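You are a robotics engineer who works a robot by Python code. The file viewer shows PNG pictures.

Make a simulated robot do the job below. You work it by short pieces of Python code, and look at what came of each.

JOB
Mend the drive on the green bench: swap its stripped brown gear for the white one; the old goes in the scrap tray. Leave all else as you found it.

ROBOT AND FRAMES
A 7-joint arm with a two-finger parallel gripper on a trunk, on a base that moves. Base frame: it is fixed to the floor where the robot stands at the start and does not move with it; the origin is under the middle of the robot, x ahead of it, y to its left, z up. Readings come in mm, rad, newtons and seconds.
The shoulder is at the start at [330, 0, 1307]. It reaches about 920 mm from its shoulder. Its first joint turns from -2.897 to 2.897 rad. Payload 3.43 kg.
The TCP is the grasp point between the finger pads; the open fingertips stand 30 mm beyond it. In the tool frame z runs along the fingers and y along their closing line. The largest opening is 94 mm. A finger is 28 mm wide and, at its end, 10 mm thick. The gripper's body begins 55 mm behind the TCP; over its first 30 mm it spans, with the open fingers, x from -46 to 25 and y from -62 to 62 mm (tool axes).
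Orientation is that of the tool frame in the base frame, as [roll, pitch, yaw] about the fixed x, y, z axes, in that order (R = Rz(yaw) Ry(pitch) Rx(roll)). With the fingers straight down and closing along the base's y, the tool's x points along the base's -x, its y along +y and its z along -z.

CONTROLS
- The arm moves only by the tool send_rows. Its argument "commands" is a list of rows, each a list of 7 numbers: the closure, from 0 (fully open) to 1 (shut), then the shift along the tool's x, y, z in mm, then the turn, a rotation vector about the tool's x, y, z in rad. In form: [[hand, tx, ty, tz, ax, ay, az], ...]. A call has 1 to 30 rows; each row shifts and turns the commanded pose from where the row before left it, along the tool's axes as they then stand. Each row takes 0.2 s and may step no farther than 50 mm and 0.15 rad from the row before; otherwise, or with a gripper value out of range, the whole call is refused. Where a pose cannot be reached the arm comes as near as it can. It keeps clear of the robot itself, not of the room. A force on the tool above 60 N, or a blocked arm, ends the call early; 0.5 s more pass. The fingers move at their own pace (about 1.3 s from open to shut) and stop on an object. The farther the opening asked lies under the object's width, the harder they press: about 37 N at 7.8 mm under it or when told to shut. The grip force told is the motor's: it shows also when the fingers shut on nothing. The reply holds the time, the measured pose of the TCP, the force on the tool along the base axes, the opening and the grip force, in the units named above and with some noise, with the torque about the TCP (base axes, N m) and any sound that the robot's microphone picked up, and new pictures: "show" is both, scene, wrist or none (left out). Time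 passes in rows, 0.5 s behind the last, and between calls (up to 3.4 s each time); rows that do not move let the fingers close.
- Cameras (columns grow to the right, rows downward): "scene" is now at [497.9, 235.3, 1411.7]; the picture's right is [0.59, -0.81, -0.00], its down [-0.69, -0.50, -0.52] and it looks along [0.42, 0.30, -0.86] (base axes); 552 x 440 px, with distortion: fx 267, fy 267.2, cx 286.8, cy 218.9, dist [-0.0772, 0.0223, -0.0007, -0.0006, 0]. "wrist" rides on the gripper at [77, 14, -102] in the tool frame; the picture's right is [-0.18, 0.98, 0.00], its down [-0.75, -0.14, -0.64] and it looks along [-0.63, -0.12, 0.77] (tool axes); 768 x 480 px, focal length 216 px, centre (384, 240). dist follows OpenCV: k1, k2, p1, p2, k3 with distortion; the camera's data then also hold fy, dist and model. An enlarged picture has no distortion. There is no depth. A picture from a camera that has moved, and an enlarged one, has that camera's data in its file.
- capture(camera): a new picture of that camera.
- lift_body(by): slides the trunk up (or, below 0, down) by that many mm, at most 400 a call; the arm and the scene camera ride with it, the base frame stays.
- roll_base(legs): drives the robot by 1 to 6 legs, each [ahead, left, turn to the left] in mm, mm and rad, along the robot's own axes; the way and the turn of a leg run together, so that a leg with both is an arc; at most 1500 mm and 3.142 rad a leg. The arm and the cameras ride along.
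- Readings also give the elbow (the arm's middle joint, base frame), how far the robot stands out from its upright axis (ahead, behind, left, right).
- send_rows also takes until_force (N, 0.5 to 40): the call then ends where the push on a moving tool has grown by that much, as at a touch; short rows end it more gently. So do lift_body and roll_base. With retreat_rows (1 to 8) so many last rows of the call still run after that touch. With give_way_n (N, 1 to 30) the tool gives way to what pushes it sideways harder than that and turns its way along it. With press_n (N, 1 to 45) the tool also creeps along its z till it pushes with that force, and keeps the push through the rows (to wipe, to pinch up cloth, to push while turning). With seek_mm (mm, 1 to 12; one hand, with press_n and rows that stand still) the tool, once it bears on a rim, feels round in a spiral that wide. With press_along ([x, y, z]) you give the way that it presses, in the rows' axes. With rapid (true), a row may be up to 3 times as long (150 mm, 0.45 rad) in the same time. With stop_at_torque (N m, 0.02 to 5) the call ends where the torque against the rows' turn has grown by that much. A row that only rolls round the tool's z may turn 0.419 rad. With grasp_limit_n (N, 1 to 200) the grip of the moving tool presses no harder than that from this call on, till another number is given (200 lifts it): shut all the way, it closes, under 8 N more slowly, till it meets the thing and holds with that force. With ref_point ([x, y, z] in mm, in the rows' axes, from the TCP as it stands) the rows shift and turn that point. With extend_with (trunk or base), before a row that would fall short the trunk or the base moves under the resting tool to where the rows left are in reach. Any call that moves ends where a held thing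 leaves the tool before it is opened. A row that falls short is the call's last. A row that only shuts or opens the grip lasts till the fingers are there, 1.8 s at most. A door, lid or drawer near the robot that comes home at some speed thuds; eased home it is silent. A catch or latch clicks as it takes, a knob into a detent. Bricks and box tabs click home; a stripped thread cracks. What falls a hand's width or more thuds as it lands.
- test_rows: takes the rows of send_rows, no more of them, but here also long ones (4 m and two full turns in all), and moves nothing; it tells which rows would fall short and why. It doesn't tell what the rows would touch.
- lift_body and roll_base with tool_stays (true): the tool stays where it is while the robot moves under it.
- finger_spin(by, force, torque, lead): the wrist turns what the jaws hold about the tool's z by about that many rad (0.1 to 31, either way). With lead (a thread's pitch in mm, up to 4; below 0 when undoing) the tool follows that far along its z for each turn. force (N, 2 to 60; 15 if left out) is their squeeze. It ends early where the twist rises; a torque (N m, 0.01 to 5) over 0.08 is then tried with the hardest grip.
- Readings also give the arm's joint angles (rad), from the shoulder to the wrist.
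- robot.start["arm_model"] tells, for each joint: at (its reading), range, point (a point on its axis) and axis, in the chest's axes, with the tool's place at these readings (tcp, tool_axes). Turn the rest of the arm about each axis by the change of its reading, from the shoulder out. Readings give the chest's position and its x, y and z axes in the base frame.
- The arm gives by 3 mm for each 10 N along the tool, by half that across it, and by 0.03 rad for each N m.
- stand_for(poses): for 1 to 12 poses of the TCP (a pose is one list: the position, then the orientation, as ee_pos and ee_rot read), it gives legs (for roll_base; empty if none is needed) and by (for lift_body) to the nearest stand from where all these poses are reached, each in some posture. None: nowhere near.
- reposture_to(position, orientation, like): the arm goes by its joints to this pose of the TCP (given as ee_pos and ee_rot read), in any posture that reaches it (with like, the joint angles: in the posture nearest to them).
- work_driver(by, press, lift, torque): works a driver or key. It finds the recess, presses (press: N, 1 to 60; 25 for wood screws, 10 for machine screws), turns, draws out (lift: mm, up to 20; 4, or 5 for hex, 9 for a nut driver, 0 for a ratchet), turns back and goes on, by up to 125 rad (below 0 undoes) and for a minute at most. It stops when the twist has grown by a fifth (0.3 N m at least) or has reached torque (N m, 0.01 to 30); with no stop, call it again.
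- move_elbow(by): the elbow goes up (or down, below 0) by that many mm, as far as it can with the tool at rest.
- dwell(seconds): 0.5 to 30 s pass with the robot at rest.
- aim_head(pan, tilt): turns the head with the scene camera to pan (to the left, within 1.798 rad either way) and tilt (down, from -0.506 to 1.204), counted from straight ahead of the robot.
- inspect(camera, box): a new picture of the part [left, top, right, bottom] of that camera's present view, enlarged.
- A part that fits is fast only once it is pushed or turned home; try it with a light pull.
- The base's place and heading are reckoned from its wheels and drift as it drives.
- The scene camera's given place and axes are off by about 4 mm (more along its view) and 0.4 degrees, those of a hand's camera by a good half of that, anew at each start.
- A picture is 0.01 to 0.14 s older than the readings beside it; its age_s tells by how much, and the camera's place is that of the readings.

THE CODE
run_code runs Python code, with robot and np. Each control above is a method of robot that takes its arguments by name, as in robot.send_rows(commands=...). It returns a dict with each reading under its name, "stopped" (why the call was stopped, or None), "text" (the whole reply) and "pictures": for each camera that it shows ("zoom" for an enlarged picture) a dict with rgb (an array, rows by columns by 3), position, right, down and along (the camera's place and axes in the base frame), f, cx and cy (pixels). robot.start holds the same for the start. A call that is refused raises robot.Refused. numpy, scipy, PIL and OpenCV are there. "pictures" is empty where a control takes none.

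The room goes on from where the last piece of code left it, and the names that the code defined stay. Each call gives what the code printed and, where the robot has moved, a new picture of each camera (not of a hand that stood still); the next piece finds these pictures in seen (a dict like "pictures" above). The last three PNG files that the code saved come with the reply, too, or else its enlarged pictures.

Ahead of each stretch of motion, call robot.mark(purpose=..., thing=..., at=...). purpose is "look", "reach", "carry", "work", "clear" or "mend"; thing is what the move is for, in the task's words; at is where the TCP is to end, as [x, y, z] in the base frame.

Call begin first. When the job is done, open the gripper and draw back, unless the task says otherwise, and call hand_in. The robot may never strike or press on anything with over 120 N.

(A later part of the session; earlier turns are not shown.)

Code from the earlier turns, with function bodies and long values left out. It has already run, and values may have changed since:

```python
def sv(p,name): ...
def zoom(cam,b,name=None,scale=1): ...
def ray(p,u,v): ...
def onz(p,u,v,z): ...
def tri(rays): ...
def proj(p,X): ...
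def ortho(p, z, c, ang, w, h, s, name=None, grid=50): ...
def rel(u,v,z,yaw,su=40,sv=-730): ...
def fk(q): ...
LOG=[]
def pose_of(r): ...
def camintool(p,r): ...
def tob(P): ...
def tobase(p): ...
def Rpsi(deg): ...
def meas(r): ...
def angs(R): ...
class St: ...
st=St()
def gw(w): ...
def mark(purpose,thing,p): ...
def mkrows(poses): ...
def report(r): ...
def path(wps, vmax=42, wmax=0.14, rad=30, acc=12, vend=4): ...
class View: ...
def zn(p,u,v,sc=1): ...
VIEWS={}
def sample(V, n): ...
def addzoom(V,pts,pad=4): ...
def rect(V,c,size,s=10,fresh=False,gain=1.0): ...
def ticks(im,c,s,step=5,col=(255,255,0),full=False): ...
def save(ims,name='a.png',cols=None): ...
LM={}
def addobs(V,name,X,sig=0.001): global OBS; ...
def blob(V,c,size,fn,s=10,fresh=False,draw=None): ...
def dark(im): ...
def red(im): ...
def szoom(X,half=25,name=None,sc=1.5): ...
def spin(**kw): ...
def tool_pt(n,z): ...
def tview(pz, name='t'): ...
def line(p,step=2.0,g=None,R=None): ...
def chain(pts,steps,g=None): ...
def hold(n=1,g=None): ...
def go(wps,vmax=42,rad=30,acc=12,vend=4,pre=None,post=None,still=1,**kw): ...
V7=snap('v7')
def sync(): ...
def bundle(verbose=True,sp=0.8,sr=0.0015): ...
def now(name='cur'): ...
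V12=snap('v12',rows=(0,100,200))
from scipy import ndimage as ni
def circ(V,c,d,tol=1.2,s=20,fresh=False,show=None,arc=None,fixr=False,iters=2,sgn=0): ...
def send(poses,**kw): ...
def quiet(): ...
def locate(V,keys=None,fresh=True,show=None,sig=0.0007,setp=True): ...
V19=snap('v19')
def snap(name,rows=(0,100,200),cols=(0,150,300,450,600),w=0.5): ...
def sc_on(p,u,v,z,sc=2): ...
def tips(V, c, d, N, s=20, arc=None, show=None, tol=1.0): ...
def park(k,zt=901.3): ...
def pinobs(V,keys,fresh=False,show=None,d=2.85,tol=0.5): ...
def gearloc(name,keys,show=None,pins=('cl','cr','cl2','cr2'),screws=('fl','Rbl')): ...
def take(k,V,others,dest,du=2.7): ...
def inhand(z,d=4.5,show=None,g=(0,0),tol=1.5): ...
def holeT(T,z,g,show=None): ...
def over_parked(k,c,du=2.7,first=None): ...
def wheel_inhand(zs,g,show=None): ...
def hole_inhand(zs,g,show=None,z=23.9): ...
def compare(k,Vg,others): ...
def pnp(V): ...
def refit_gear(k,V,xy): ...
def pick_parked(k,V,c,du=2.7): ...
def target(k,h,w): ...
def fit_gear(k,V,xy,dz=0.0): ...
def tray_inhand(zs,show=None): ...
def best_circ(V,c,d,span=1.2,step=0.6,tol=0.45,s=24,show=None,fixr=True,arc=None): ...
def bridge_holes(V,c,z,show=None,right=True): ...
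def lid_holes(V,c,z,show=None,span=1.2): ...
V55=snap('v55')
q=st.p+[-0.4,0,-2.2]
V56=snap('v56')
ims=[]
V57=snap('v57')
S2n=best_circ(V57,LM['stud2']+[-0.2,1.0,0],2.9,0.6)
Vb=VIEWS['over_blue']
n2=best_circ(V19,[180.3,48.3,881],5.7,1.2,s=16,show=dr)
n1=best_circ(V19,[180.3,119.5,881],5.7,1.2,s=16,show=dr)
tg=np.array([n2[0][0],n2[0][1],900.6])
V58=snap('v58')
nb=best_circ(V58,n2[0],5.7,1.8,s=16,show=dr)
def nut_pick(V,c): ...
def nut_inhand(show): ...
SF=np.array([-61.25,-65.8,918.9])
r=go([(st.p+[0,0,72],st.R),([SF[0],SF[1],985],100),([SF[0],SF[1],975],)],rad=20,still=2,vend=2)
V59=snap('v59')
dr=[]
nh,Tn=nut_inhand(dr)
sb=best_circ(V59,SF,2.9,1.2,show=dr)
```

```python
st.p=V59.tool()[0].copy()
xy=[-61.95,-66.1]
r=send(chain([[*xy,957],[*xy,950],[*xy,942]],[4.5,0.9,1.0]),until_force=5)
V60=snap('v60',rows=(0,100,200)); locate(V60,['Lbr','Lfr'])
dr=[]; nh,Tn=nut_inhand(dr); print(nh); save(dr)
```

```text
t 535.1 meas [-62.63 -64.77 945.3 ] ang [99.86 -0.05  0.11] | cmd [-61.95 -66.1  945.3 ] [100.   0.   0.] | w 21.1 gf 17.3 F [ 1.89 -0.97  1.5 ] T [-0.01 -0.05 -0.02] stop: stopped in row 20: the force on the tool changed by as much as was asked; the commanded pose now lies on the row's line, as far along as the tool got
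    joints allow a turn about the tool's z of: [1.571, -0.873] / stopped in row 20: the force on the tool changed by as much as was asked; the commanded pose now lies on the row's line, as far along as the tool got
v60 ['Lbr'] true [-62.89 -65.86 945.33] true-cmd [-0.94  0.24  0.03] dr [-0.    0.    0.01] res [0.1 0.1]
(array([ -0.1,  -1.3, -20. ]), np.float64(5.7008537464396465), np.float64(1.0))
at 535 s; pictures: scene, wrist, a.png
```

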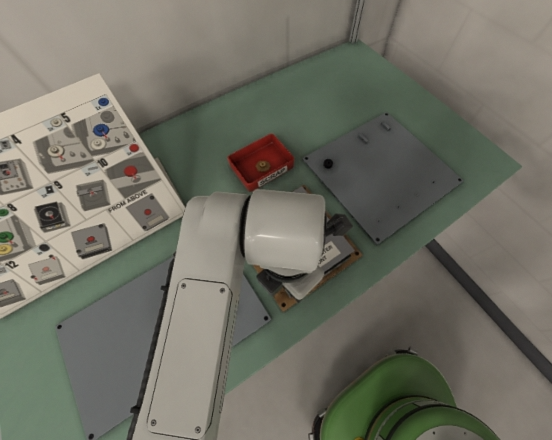

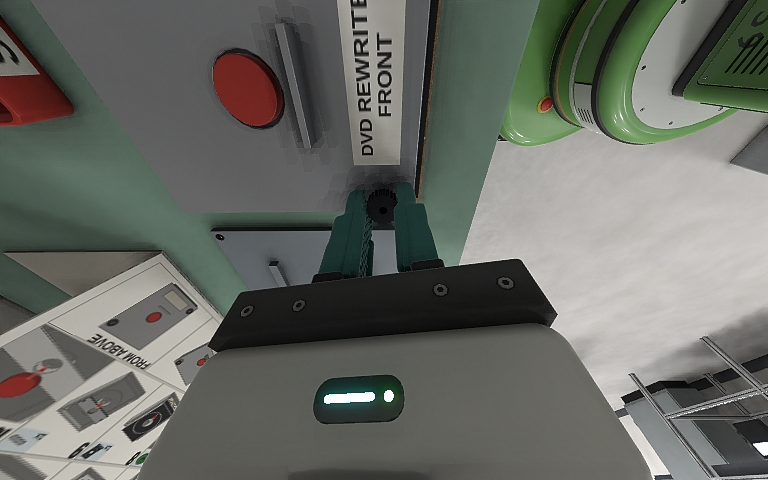

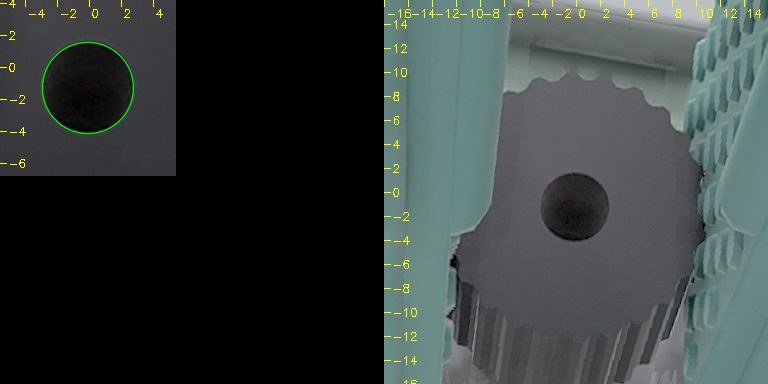

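```python
mark('work','front nut of the lid',[-61.1,-65.8,941])
r=spin(by=31,force=15,torque=0.3,lead=1.0)
V61=snap('v61',rows=(0,100,200),w=1.0); locate(V61,['Lbr','Lfr','fl','bl','Rbl','br','fr'])
save(zoom('wrist',[310,150,460,245])['rgb'],'z1.png')
```

```text
t 596.9 meas [-59.75 -68.09 945.2 ] ang [29.15  0.32 -0.45] | cmd [-59.75 -68.09 945.2 ] [29.15  0.32 -0.45] | w 32.6 gf 0.0 F [ 0.35 -0.22  0.  ] T [-0.01 -0.04 -0.01] stop: None
    mean force: [-0.09, 0.55, -0.92] / fingers rolled: 9.599 / strokes: 9
[-1.646, 1.094, 1.852, 2.292, -1.035, -1.679, -1.18] [-292.11 -309.09 1130.5 ]
v61 ['Lfr', 'fl', 'Rbl', 'fr'] true [-59.19 -69.14 944.27] true-cmd [ 0.55 -1.05 -0.93] dr [ 0.33  0.02 -0.13] res [ 0.5  0.6 -1.4 -0.5 -0.2  0.2  0.4 -8.7]
at 597 s; pictures: scene, wrist, z1.png
```

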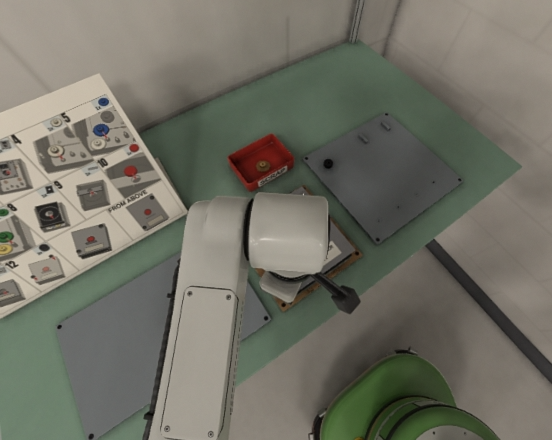

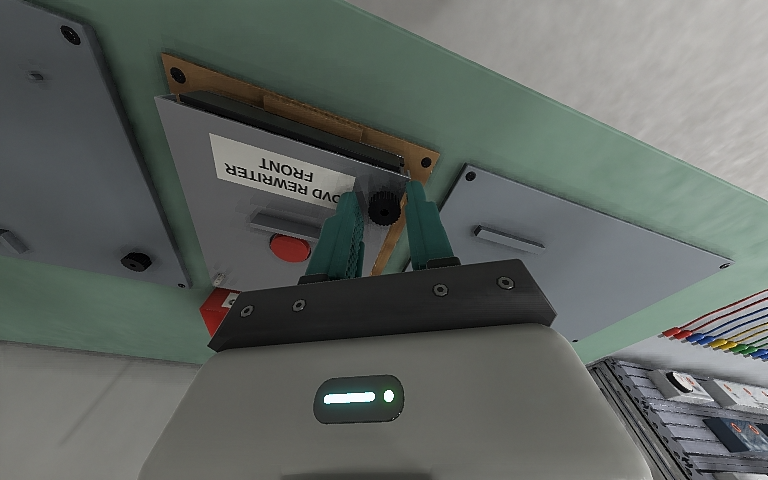

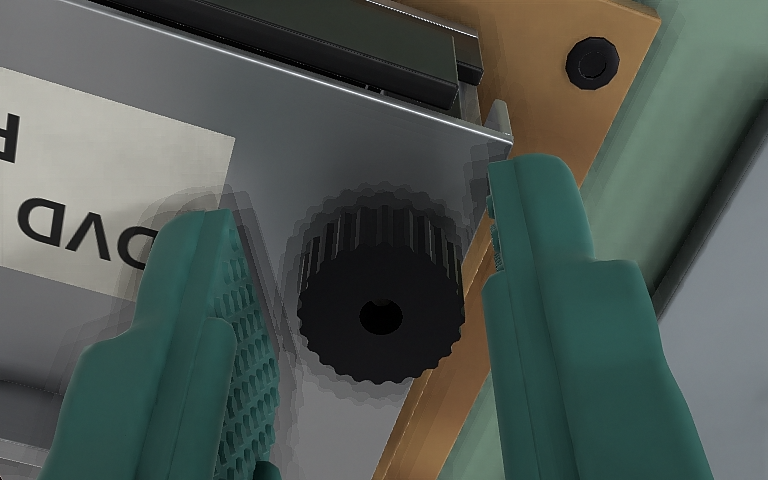

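```python
def nut_top(V,c,show=None):
    # outline fit gives the apparent diameter, hence the height of the top face
    addzoom(V,[c]); h=best_circ(V,c,5.7,3.0,s=16); 
    cc=h[0]; s=16; im=rect(V,cc,30,s); H,W=im.shape[:2]
    g=ni.gaussian_filter(im.astype(float).mean(2),1.5); o=V.cam()[0]; a0=np.arctan2(cc[1]-o[1],cc[0]-o[0])
    an=a0+np.radians(np.arange(-70,70,1.0)); rr=np.arange(9.5,12.5,0.03)
    x=np.outer(np.cos(an),rr)*s+W/2-0.5;y=H/2-0.5-np.outer(np.sin(an),rr)*s
    e=rr[np.gradient(ni.map_coordinates(g,[y,x],order=1),axis=1).argmax(1)]
    if show is not None: show.append(ticks((255*(im/255.)**0.5).astype(np.uint8),cc,s,2))
    return h,2*np.mean(e)
dr=[]
h,d=nut_top(V61,[-61.1,-65.8,924],dr); print(h,d)
V7.z=V7.z; 
def nut_top_old(V,c,show=None):
    az=globals()['addzoom']; globals()['addzoom']=lambda *a,**k:None
    try: return nut_top(V,c,show)
    finally: globals()['addzoom']=az
h7,d7=nut_top_old(V7,[-61.1,-66.8,921.4],dr); print('seated, before',h7,d7,V7.cam()[0])
o=V61.cam()[0]; z=o[2]-(o[2]-924)*d7/d; print('top z',z,'centre',V61.onz(V61.n(h[0])[0],z),'tool',V61.tool()[0])
print(robot.test_rows(commands=[[st.g,0,0,0,0,0,0.15]]*14)['text']); print(robot.test_rows(commands=[[st.g,0,0,0,0,0,-0.15]]*12)['text'])
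save(dr)
```

```text
(array([-59.99, -68.65, 924.  ]), np.float64(5.845126000050919), np.float64(0.9666666666666667)) 21.75657142857137
seated, before (array([-60.25, -66.88, 921.4 ]), np.float64(5.9297922359421085), np.float64(0.8916666666666667)) 21.867142857142795 [-143.61  -57.24 1062.27]
top z 923.3821236812563 centre [-60.11 -68.26 923.38] tool [-59.19 -69.14 944.27]
every row is in reach
every row is in reach
at 597 s; pictures: scene, wrist, a.png
```

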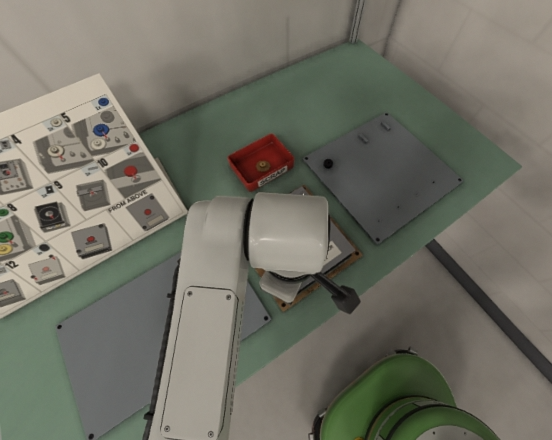

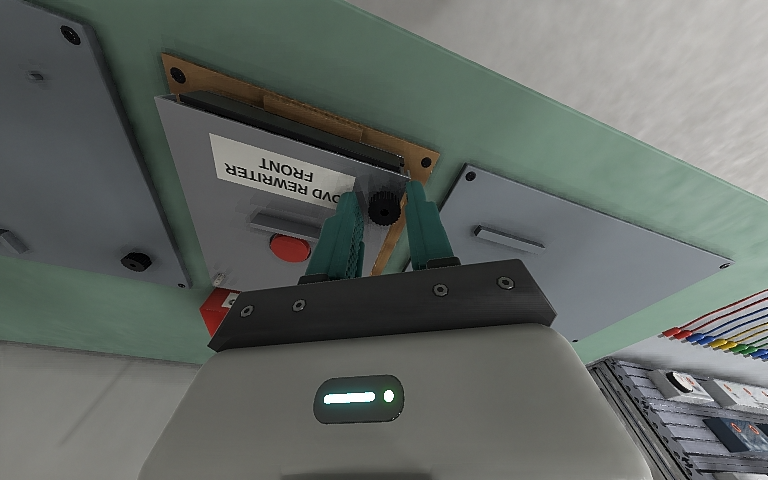

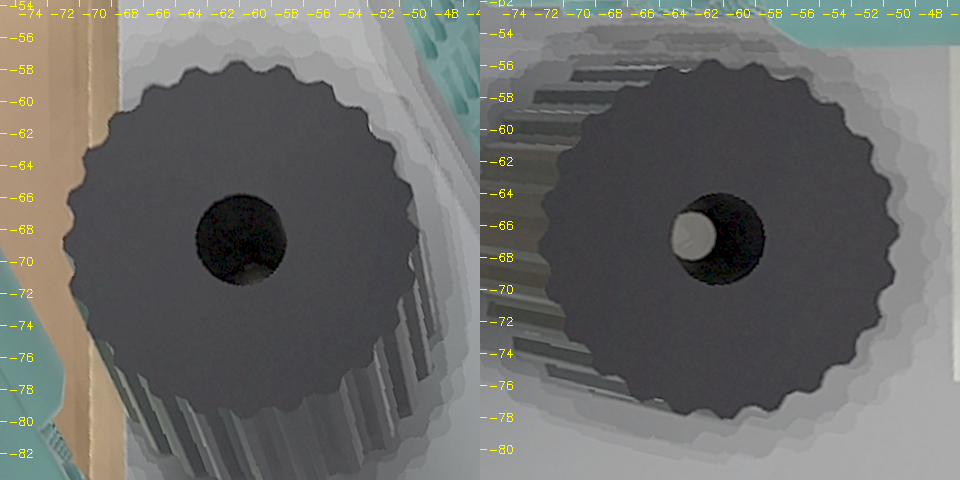

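```python
st.p=V61.tool()[0].copy()
r=send([(st.p+[-0.9,0.9,-0.5],Rpsi(angs(st.R)[0]),st.g)])
```

```text
t 597.4 meas [-59.84 -67.74 944.4 ] ang [29.1   0.33  0.22] | cmd [-60.09 -68.24 943.77] [29.15  0.    0.  ] | w 32.6 gf 0.1 F [-0.23 -0.98 -0.6 ] T [-0.02  0.03  0.02] stop: None
    joints allow a turn about the tool's z of: [1.745, -2.094]
at 597 s; pictures: scene, wrist
```

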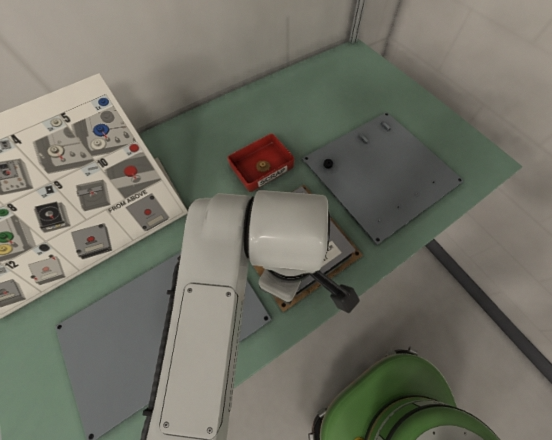

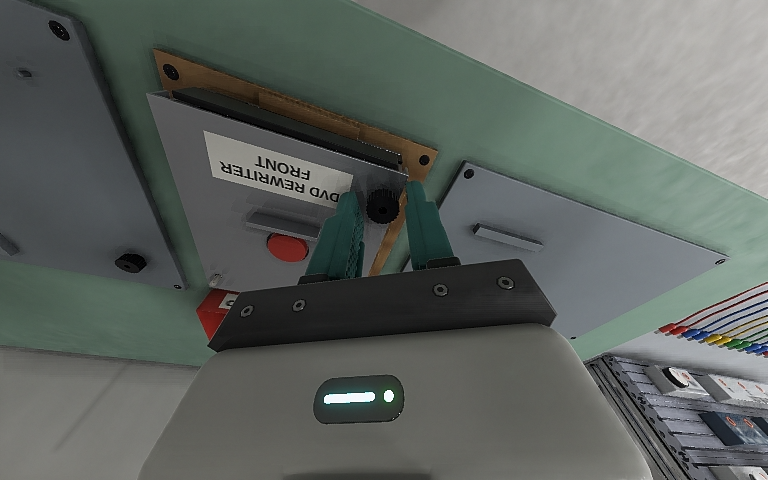

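```python
r=spin(by=31,force=15,torque=0.3,lead=1.0)
V62=snap('v62',rows=(0,100,200),w=1.0); locate(V62,['Lbr','Lfr','fl','bl','Rbl','br'])
def nut_state(V,c,dref=21.867):
    dr=[]; h,d=nut_top(V,c,dr); o=V.cam()[0]; z=o[2]-(o[2]-c[2])*dref/d
    print('top z',z,'centre',V.onz(V.n(h[0])[0],z),'tool',V.tool()[0]); save(dr)
nut_state(V62,[-60.3,-67.5,922])
save(zoom('wrist',[310,150,460,245])['rgb'],'z1.png')
```

```text
t 674.2 meas [-61.25 -65.99 941.9 ] ang [-23.91   0.46  -0.37] | cmd [-61.25 -65.99 941.9 ] [-23.91   0.46  -0.37] | w 33.4 gf 0.0 F [0.13 0.06 0.  ] T [-0.01  0.   -0.02] stop: the twist at the wrist rose to the torque asked for
    mean force: [-0.26, -0.08, 0.37] / fingers rolled: 16.528 / strokes: 9 / stopped: the twist at the wrist rose to the torque asked for
[-1.536, 1.297, 1.951, 2.271, -1.114, -1.463, -0.384] [-317.64 -271.67 1195.7 ]
v62 ['Lfr', 'fl'] true [-60.94 -66.39 942.1 ] true-cmd [ 0.31 -0.4   0.2 ] dr [-0.    0.   -0.01] res [ 0.3  0.2 -0.4 -0.3]
top z 921.8723210038481 centre [-60.54 -66.13 921.87] tool [-60.94 -66.39 942.1 ]
at 674 s; pictures: scene, wrist, a.png, z1.png
```

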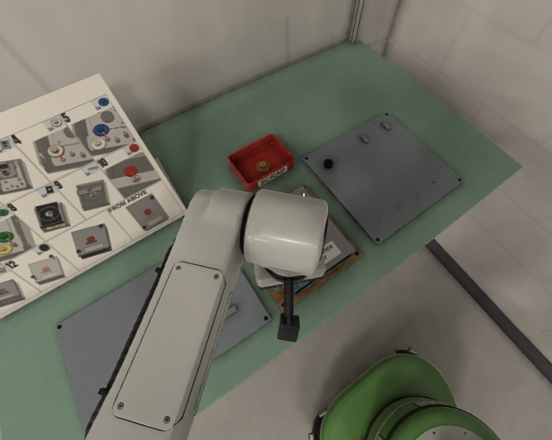

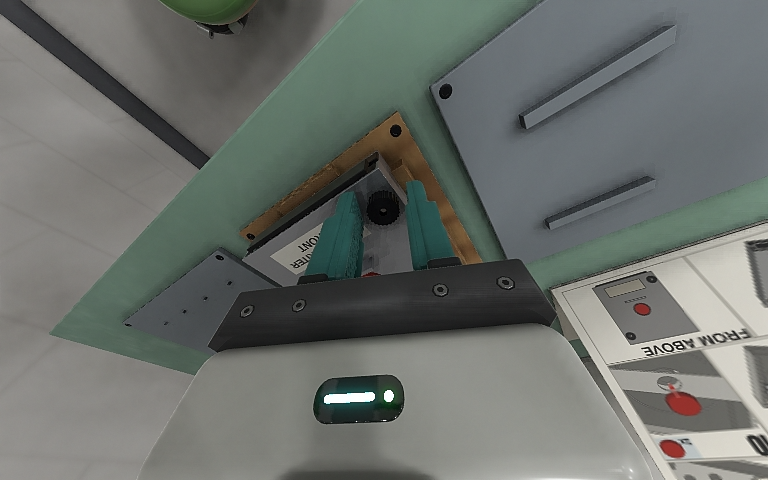

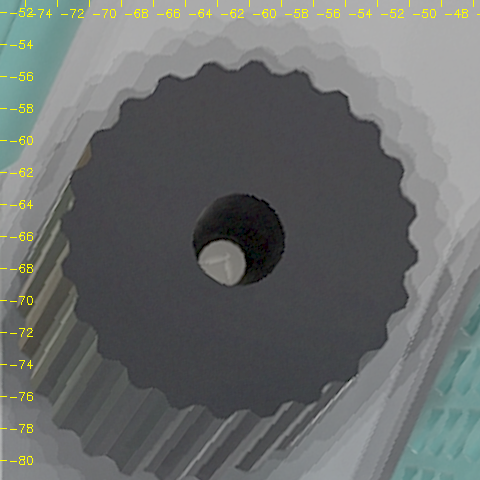

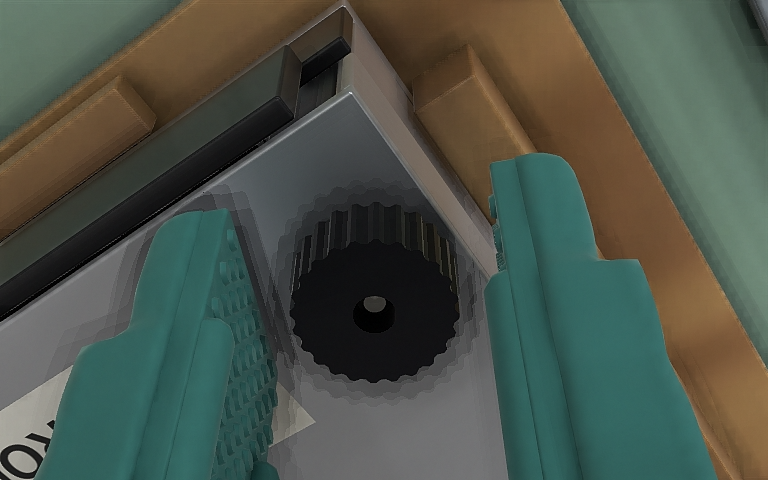

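```python
st.p=V62.tool()[0].copy()
mark('clear','front nut of the lid',[st.p[0],st.p[1],975])
tg=np.array([179.8,120.3,900.6])
ps=path([(st.p+[0,0,38],Rpsi(angs(st.R)[0])),([tg[0],tg[1],972],0,gw(33)),(tg+[0,0,22],)],rad=18,vend=2)
k=3; send(ps[:k]) if False else None
mark('reach','rear nut of the lid',tg)
r=send(ps+[ps[-1]])
V63=snap('v63'); locate(V63,['br','Rbr'])
dr=[]; c=np.array([179.8,120.3,881]); addzoom(V63,[c]); nb=best_circ(V63,c,5.7,1.8,s=16,show=dr); print(nb); dr.append(ticks(rect(V63,c,30,10,gain=1.8),c,10))
addzoom(V63,[LM['stud']]); sb=best_circ(V63,LM['stud']+[0,0.5,0],2.9,1.8,show=dr); print('stud',sb); save(dr)
```

```text
t 677.2 meas [179.59 119.03 921.1 ] ang [-0.3  -0.06  0.15] | cmd [179.8 120.3 922.6] [0. 0. 0.] | w 33.4 gf 0.0 F [-0.38 -0.19  0.1 ] T [0.   0.01 0.  ] stop: None
    joints allow a turn about the tool's z of: [4.014, -2.269]
v63 ['br', 'Rbr'] true [179.59 119.76 921.38] true-cmd [-0.21 -0.54 -1.22] dr [0.   0.   0.01] res [-0.  -0.   0.1  0. ]
(array([180.09, 119.6 , 881.  ]), np.float64(5.753619707713234), np.float64(0.9583333333333334))
stud (array([ 67.86,  65.94, 918.75]), np.float64(2.985369891870924), np.float64(0.8583333333333333))
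at 677 s; pictures: scene, wrist, a.png
```

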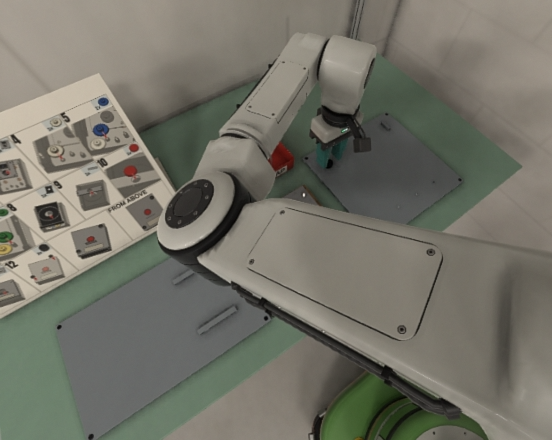

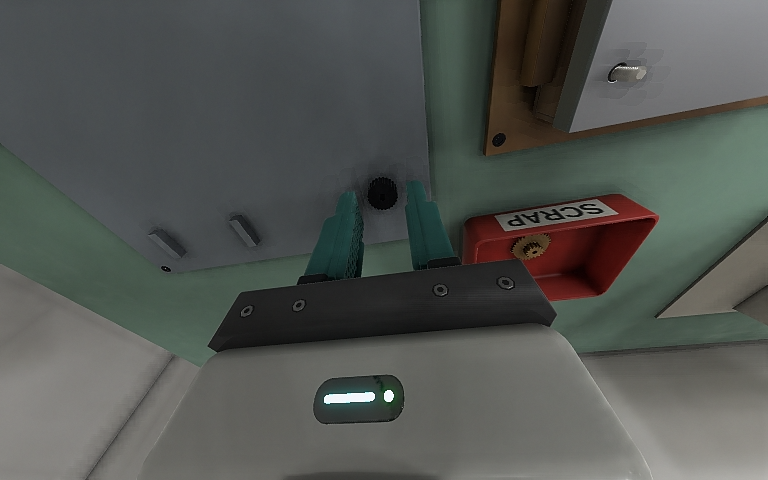

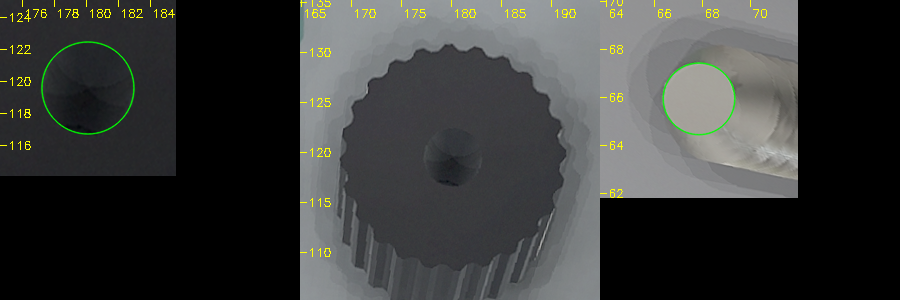

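```python
nut_pick(V63,nb[0]+[0,-0.3,0])
SR=np.array([67.4,66.1,918.8])
mark('carry','rear nut of the lid',[SR[0],SR[1],946])
r=go([(st.p+[0,0,76],st.R),([SR[0],SR[1],982],0),([SR[0],SR[1],976],)],rad=25,still=2,vend=2)
print(r['joint angles'],tob(r['elbow']))
V64=snap('v64'); locate(V64,['Lbr','Rbl','Rbr','bl','br'])
dr=[]; nh,Tn=nut_inhand(dr); print('in hand',nh)
addzoom(V64,[SR]); sb=best_circ(V64,SR,2.9,1.8,show=dr); print('stud',sb); dr.append(ticks(rect(V64,SR,24,16),SR,16,2)); save(dr)
```

```text
t 678.9 meas [179.68 118.37 903.3 ] ang [-0.29 -0.06  0.03] | cmd [180.09 119.3  900.8 ] [0. 0. 0.] | w 33.4 gf 0.0 F [1.02 0.5  0.2 ] T [ 0.    0.   -0.02] stop: None
    joints allow a turn about the tool's z of: [4.014, -2.443]
t 680.3 meas [181.55 119.2  901.2 ] ang [-0.29 -0.06  0.03] | cmd [180.09 119.3  900.8 ] [0. 0. 0.] | w 20.8 gf 17.4 F [-0.25  0.51  0.6 ] T [-0.01  0.01 -0.02] stop: None
    mean force: [-0.07, 0.16, -0.16] / joints allow a turn about the tool's z of: [4.014, -2.443]
t 682.6 meas [ 69.54  66.42 976.3 ] ang [-0.29 -0.06  0.03] | cmd [ 67.4  66.1 976. ] [0. 0. 0.] | w 20.8 gf 17.7 F [-0.25  0.19  0.7 ] T [ 0.03  0.01 -0.01] stop: None
    mean force: [-0.17, 0.21, -0.3] / joints allow a turn about the tool's z of: [3.316, -2.094]
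[-0.948, 1.173, 1.625, 1.953, -1.182, -1.67, -0.981] [-219.79  -88.63 1163.6 ]
v64 ['Lbr', 'Rbr'] true [ 68.69  67.5  976.08] true-cmd [1.29 1.4  0.08] dr [ 0.    0.02 -0.04] res [-0.   0.2 -0.  -0.2]
in hand (array([  0.03,  -0.2 , -20.  ]), np.float64(5.771396003539318), np.float64(0.975))
stud (array([ 67.73,  66.15, 918.8 ]), np.float64(2.9058829465071327), np.float64(0.9583333333333334))
at 683 s; pictures: scene, wrist, a.png
```

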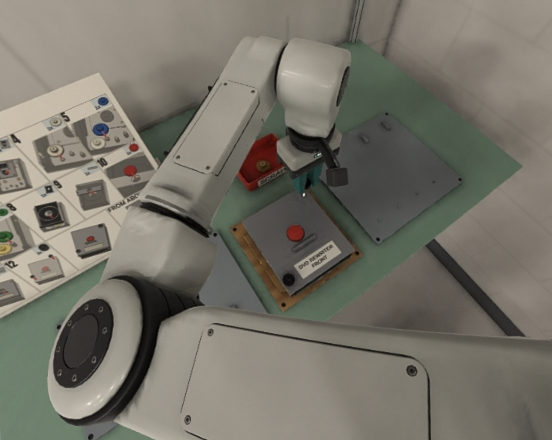

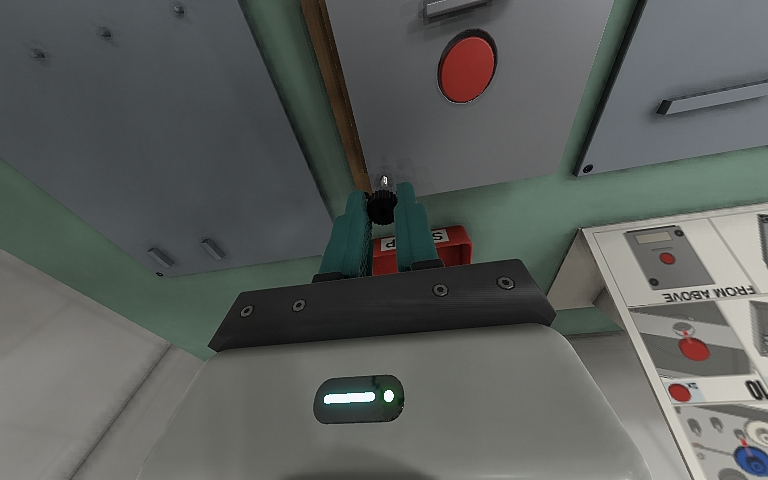

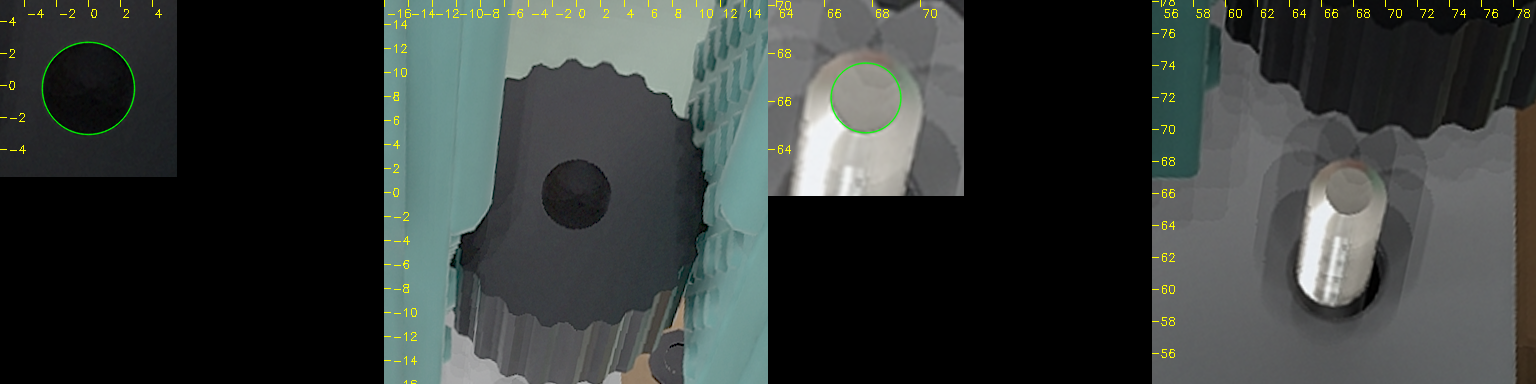

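```python
st.p=V64.tool()[0].copy()
xy=[67.7,66.35]
r=send(chain([[xy[0]+0.3,xy[1]+0.3,956.5]],[4.9]),until_force=4)
V65=snap('v65'); locate(V65,['Lbr','Rbl','Rbr','bl','br'])
assert not r['stopped']
st.p=V65.tool()[0].copy()
r=send(chain([[*xy,954.5],[*xy,950],[*xy,942]],[1.0,0.9,1.0]),until_force=5)
V66=snap('v66'); locate(V66,['Lbr','Rbl','Rbr','bl','br'])
dr=[]; nh,Tn=nut_inhand(dr); print(nh); save(dr)
```

```text
t 684.1 meas [ 67.54  65.83 957.  ] ang [-0.29 -0.11  0.03] | cmd [ 68.    66.65 956.5 ] [0. 0. 0.] | w 20.8 gf 17.2 F [0.   0.32 0.7 ] T [-0.02  0.02 -0.02] stop: None
    joints allow a turn about the tool's z of: [3.491, -2.269]
v65 ['Lbr', 'Rbr'] true [ 68.36  65.86 957.14] true-cmd [ 0.36 -0.79  0.64] dr [-0.   -0.   -0.05] res [ 0.   0.1 -0.1 -0.1]
t 687.9 meas [ 67.42  66.41 943.8 ] ang [-0.29  0.06  0.03] | cmd [ 67.7   66.35 943.8 ] [0. 0. 0.] | w 20.8 gf 17.5 F [ 2.51  1.78 -0.3 ] T [ 0.01 -0.01  0.04] stop: stopped in row 16: the force on the tool changed by as much as was asked; the commanded pose now lies on the row's line, as far along as the tool got
    joints allow a turn about the tool's z of: [3.84, -2.269] / stopped in row 16: the force on the tool changed by as much as was asked; the commanded pose now lies on the row's line, as far along as the tool got
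v66 ['Lbr', 'Rbr'] true [ 67.7   66.56 944.27] true-cmd [0.   0.21 0.47] dr [ 0.01 -0.02  0.02] res [-0.  -0.  -0.   0.2]
(array([  0.06,  -0.17, -20.  ]), np.float64(5.702382420096996), np.float64(0.9083333333333333))
at 688 s; pictures: scene, wrist, a.png
```

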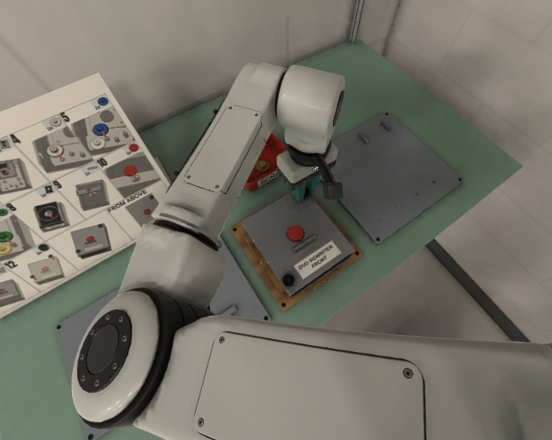

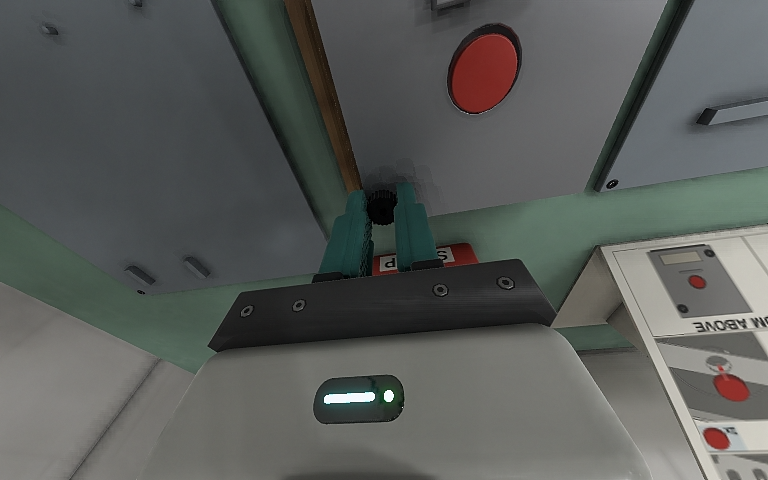

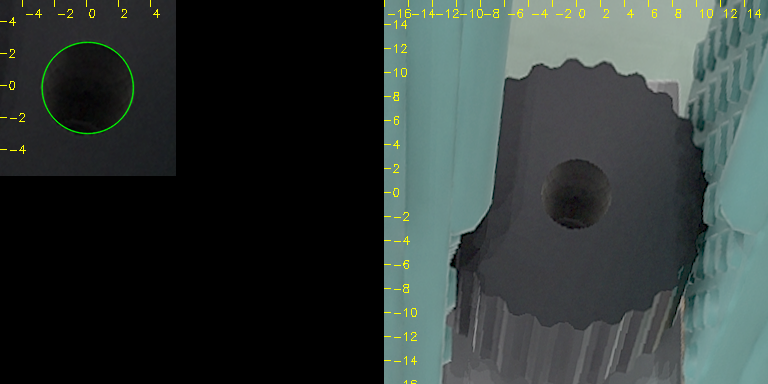

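```python
mark('work','rear nut of the lid',[67.7,66.3,940.5])
r=spin(by=31,force=15,torque=0.3,lead=1.0)
V67=snap('v67',rows=(0,100,200),w=1.0); locate(V67,['Lbr','Rbl','Rbr','Rfl','bl','br'])
nut_state(V67,[67.6,66.2,922])
save(zoom('wrist',[310,150,460,245])['rgb'],'z1.png')
```

```text
t 748.7 meas [ 68.87  66.01 941.7 ] ang [159.33   0.8   -0.14] | cmd [ 68.87  66.01 941.7 ] [159.33   0.8   -0.14] | w 32.9 gf 0.1 F [ 0.18 -0.7   0.1 ] T [-0.01 -0.01  0.02] stop: None
    mean force: [-0.19, 0.48, 0.59] / fingers rolled: 19.199 / strokes: 7
[-0.949, 1.222, 1.756, 1.932, -1.168, -1.522, 2.491] [-226.35  -86.16 1177.5 ]
v67 ['br'] true [ 67.56  64.99 941.88] true-cmd [-1.31 -1.02  0.18] dr [-0.  0.  0.] res [-0.   0.1]
top z 923.1696519896618 centre [ 67.78  65.29 923.17] tool [ 67.56  64.99 941.88]
at 749 s; pictures: scene, wrist, a.png, z1.png
```

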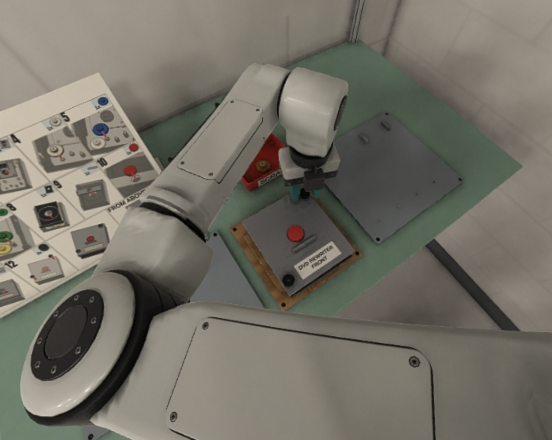

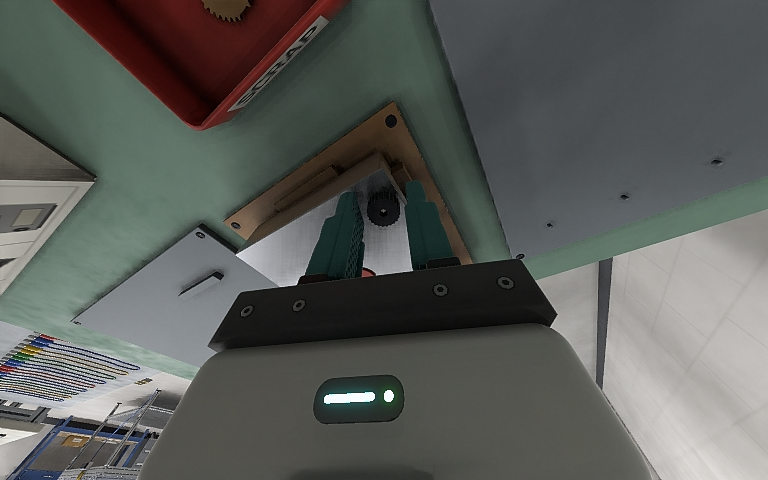

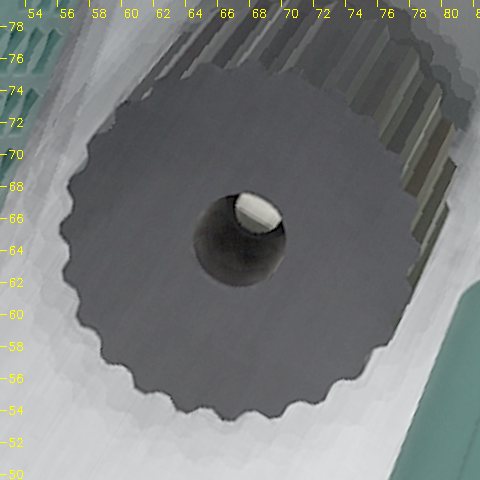

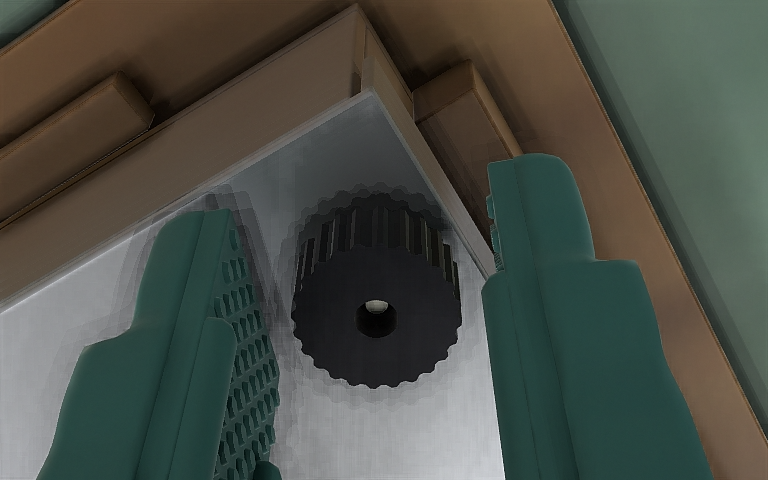

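```python
r=spin(by=14,force=15,torque=0.3,lead=1.0)
V68=snap('v68',rows=(0,100,200),w=1.0); locate(V68,['Lbr','Rbl','Rbr','Rfl','bl','br'])
nut_state(V68,[67.6,66.0,921.5])
save(zoom('wrist',[310,150,460,245])['rgb'],'z1.png')
```

```text
t 789.3 meas [ 68.68  65.76 941.3 ] ang [175.03   0.45  -0.07] | cmd [ 68.68  65.76 941.3 ] [175.03   0.45  -0.07] | w 33.4 gf 0.1 F [ 0.25 -0.19  0.  ] T [ 0.   -0.02  0.  ] stop: the twist at the wrist rose to the torque asked for
    mean force: [0.09, -0.13, 0.2] / fingers rolled: 5.882 / strokes: 5 / stopped: the twist at the wrist rose to the torque asked for
[-0.962, 1.175, 1.723, 1.927, -1.145, -1.567, 2.244] [-225.3   -92.66 1162.6 ]
v68 ['bl', 'br'] true [ 67.02  65.08 940.69] true-cmd [-1.65 -0.68 -0.61] dr [-0.01 -0.02 -0.12] res [-0.  -0.5 -0.   0.5]
top z 922.1560560082747 centre [ 67.33  65.42 922.16] tool [ 67.02  65.08 940.69]
at 789 s; pictures: scene, wrist, a.png, z1.png
```

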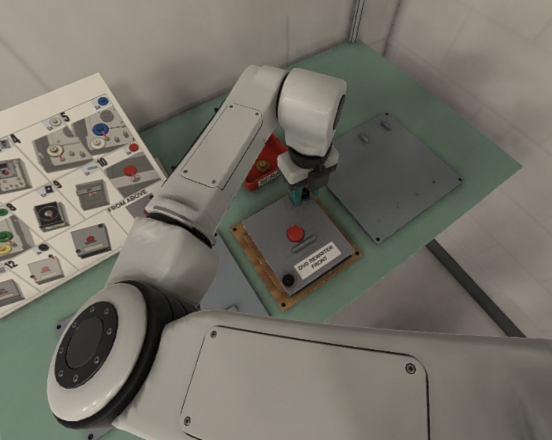

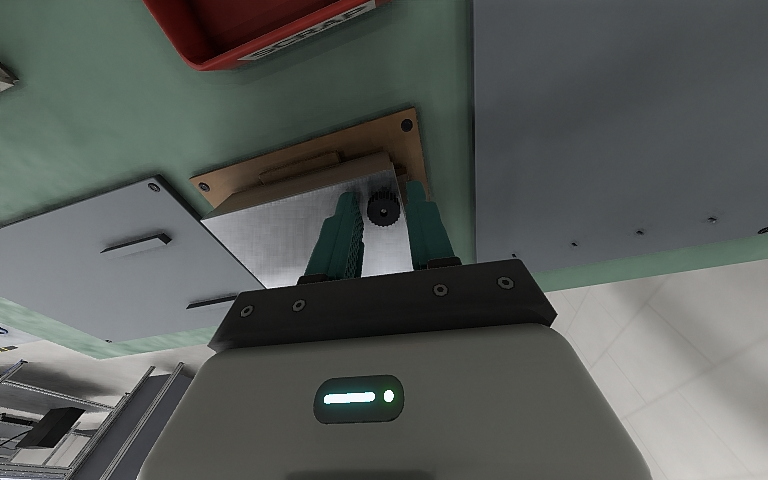

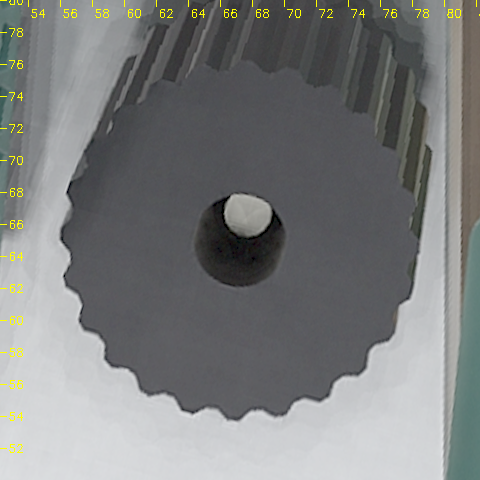

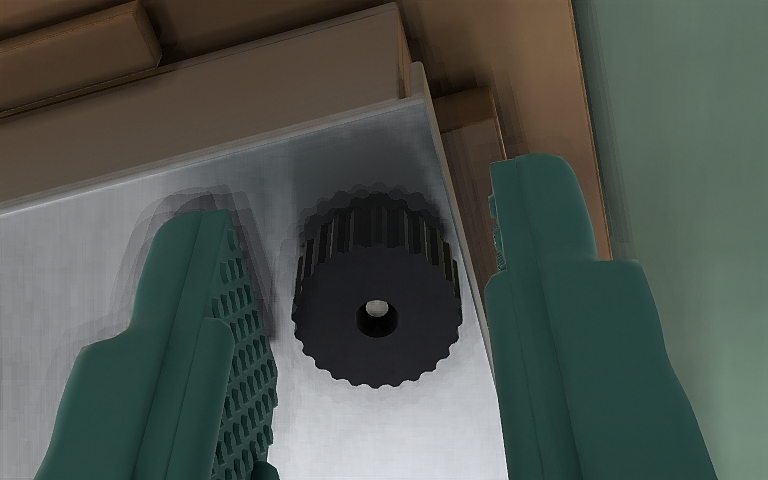

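```python
st.p=V68.tool()[0].copy()
Rk=Rpsi(angs(st.R)[0]); tg=np.array([85,85,1075.0])
mark('clear','rear nut of the lid',tg)
r=go([(st.p+[0,0,30],Rk),(tg,Rk,0.0)],rad=12,still=2)
szoom([0,5,905],55,'z0.png',2)
szoom([50,208,870],37,'z1.png',1.5);
```

```text
t 791.2 meas [  86.69   84.95 1074.1 ] ang [175.03   0.18   0.08] | cmd [  85.   85. 1075.] [175.03   0.     0.  ] | w 94.1 gf 0.1 F [0.13 0.06 0.  ] T [-0.02  0.02  0.02] stop: None
    mean force: [-0.07, -0.22, 0.45] / joints allow a turn about the tool's z of: [0.698, -5.236]
at 791 s; pictures: scene, wrist, z0.png, z1.png
```

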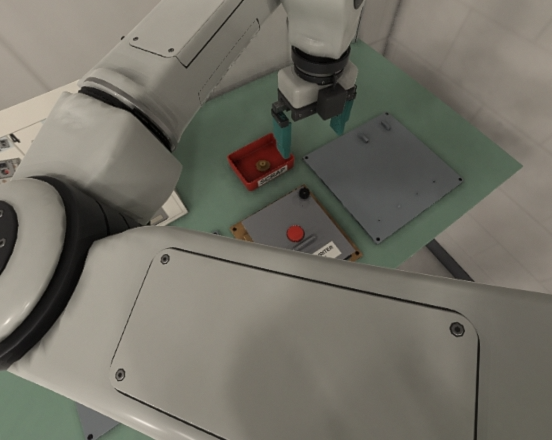

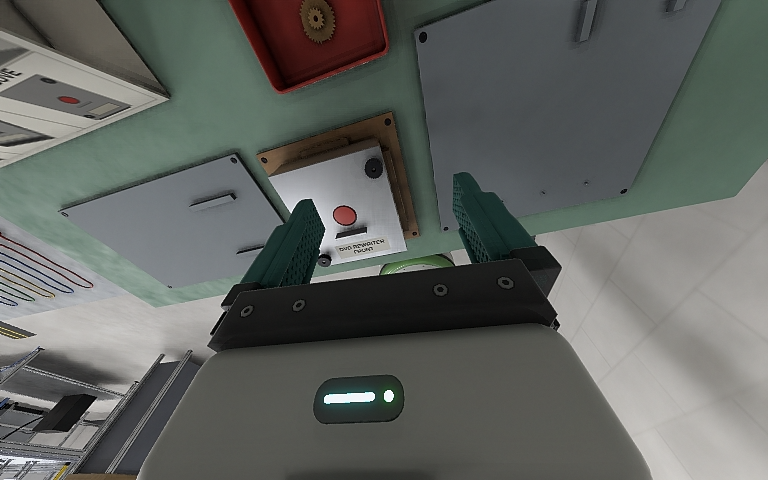

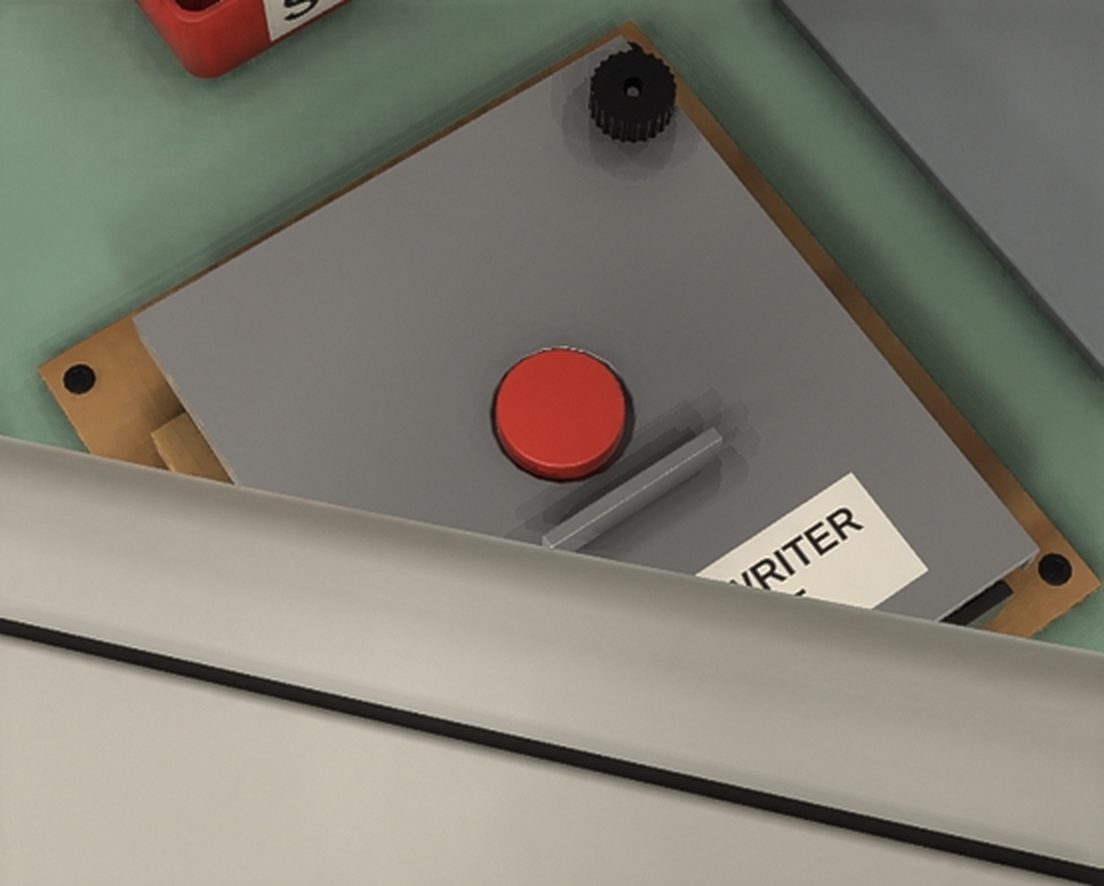

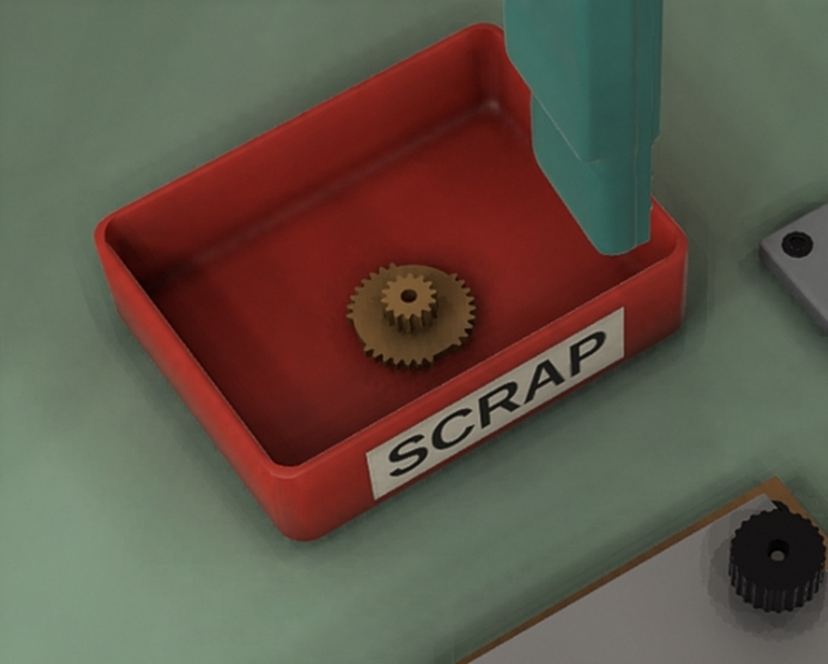

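```python
zoom('wrist',[245,105,440,280],'z0.png',1.5)
print([ (l[2]['clock'],x) for l in LOG for x in l[2]['text'].split('\n') if any(w in x.lower() for w in ('sound','thud','crack','click','heard'))])
print(max(np.linalg.norm(l[2]['wrist_force']) for l in LOG))
```

```text
[]
5.1019604075296385
at 791 s; pictures: z0.png
```

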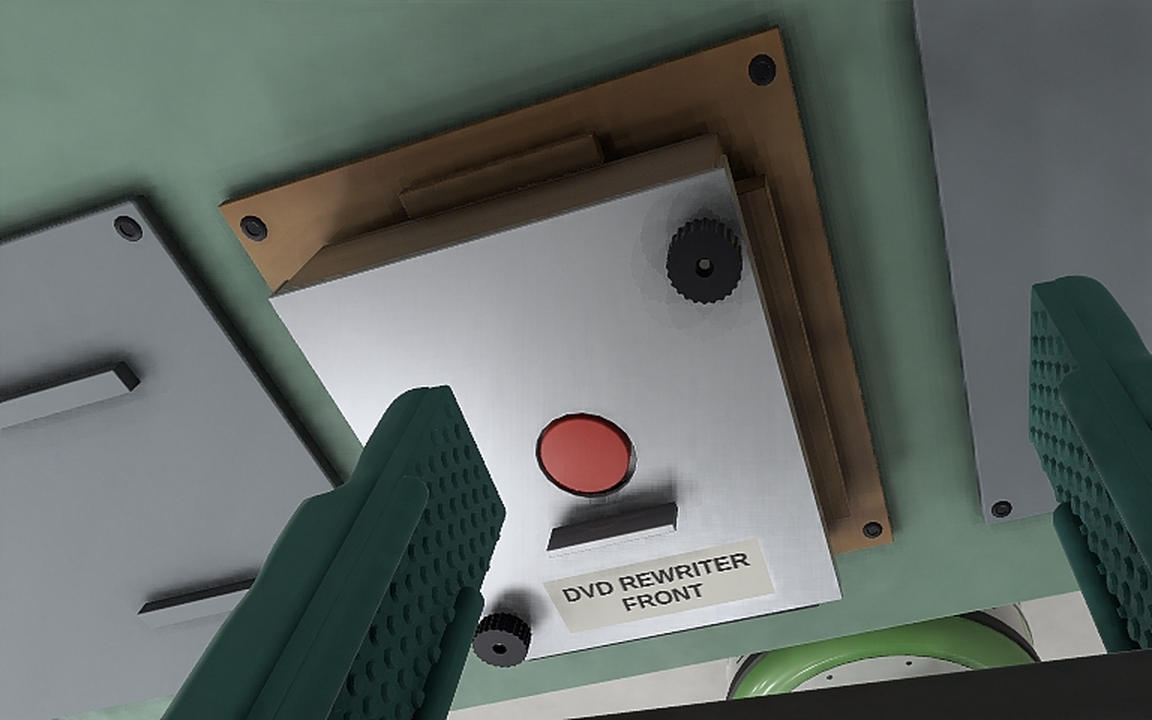

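Request:
hand_in()

```text
Handed in.
```

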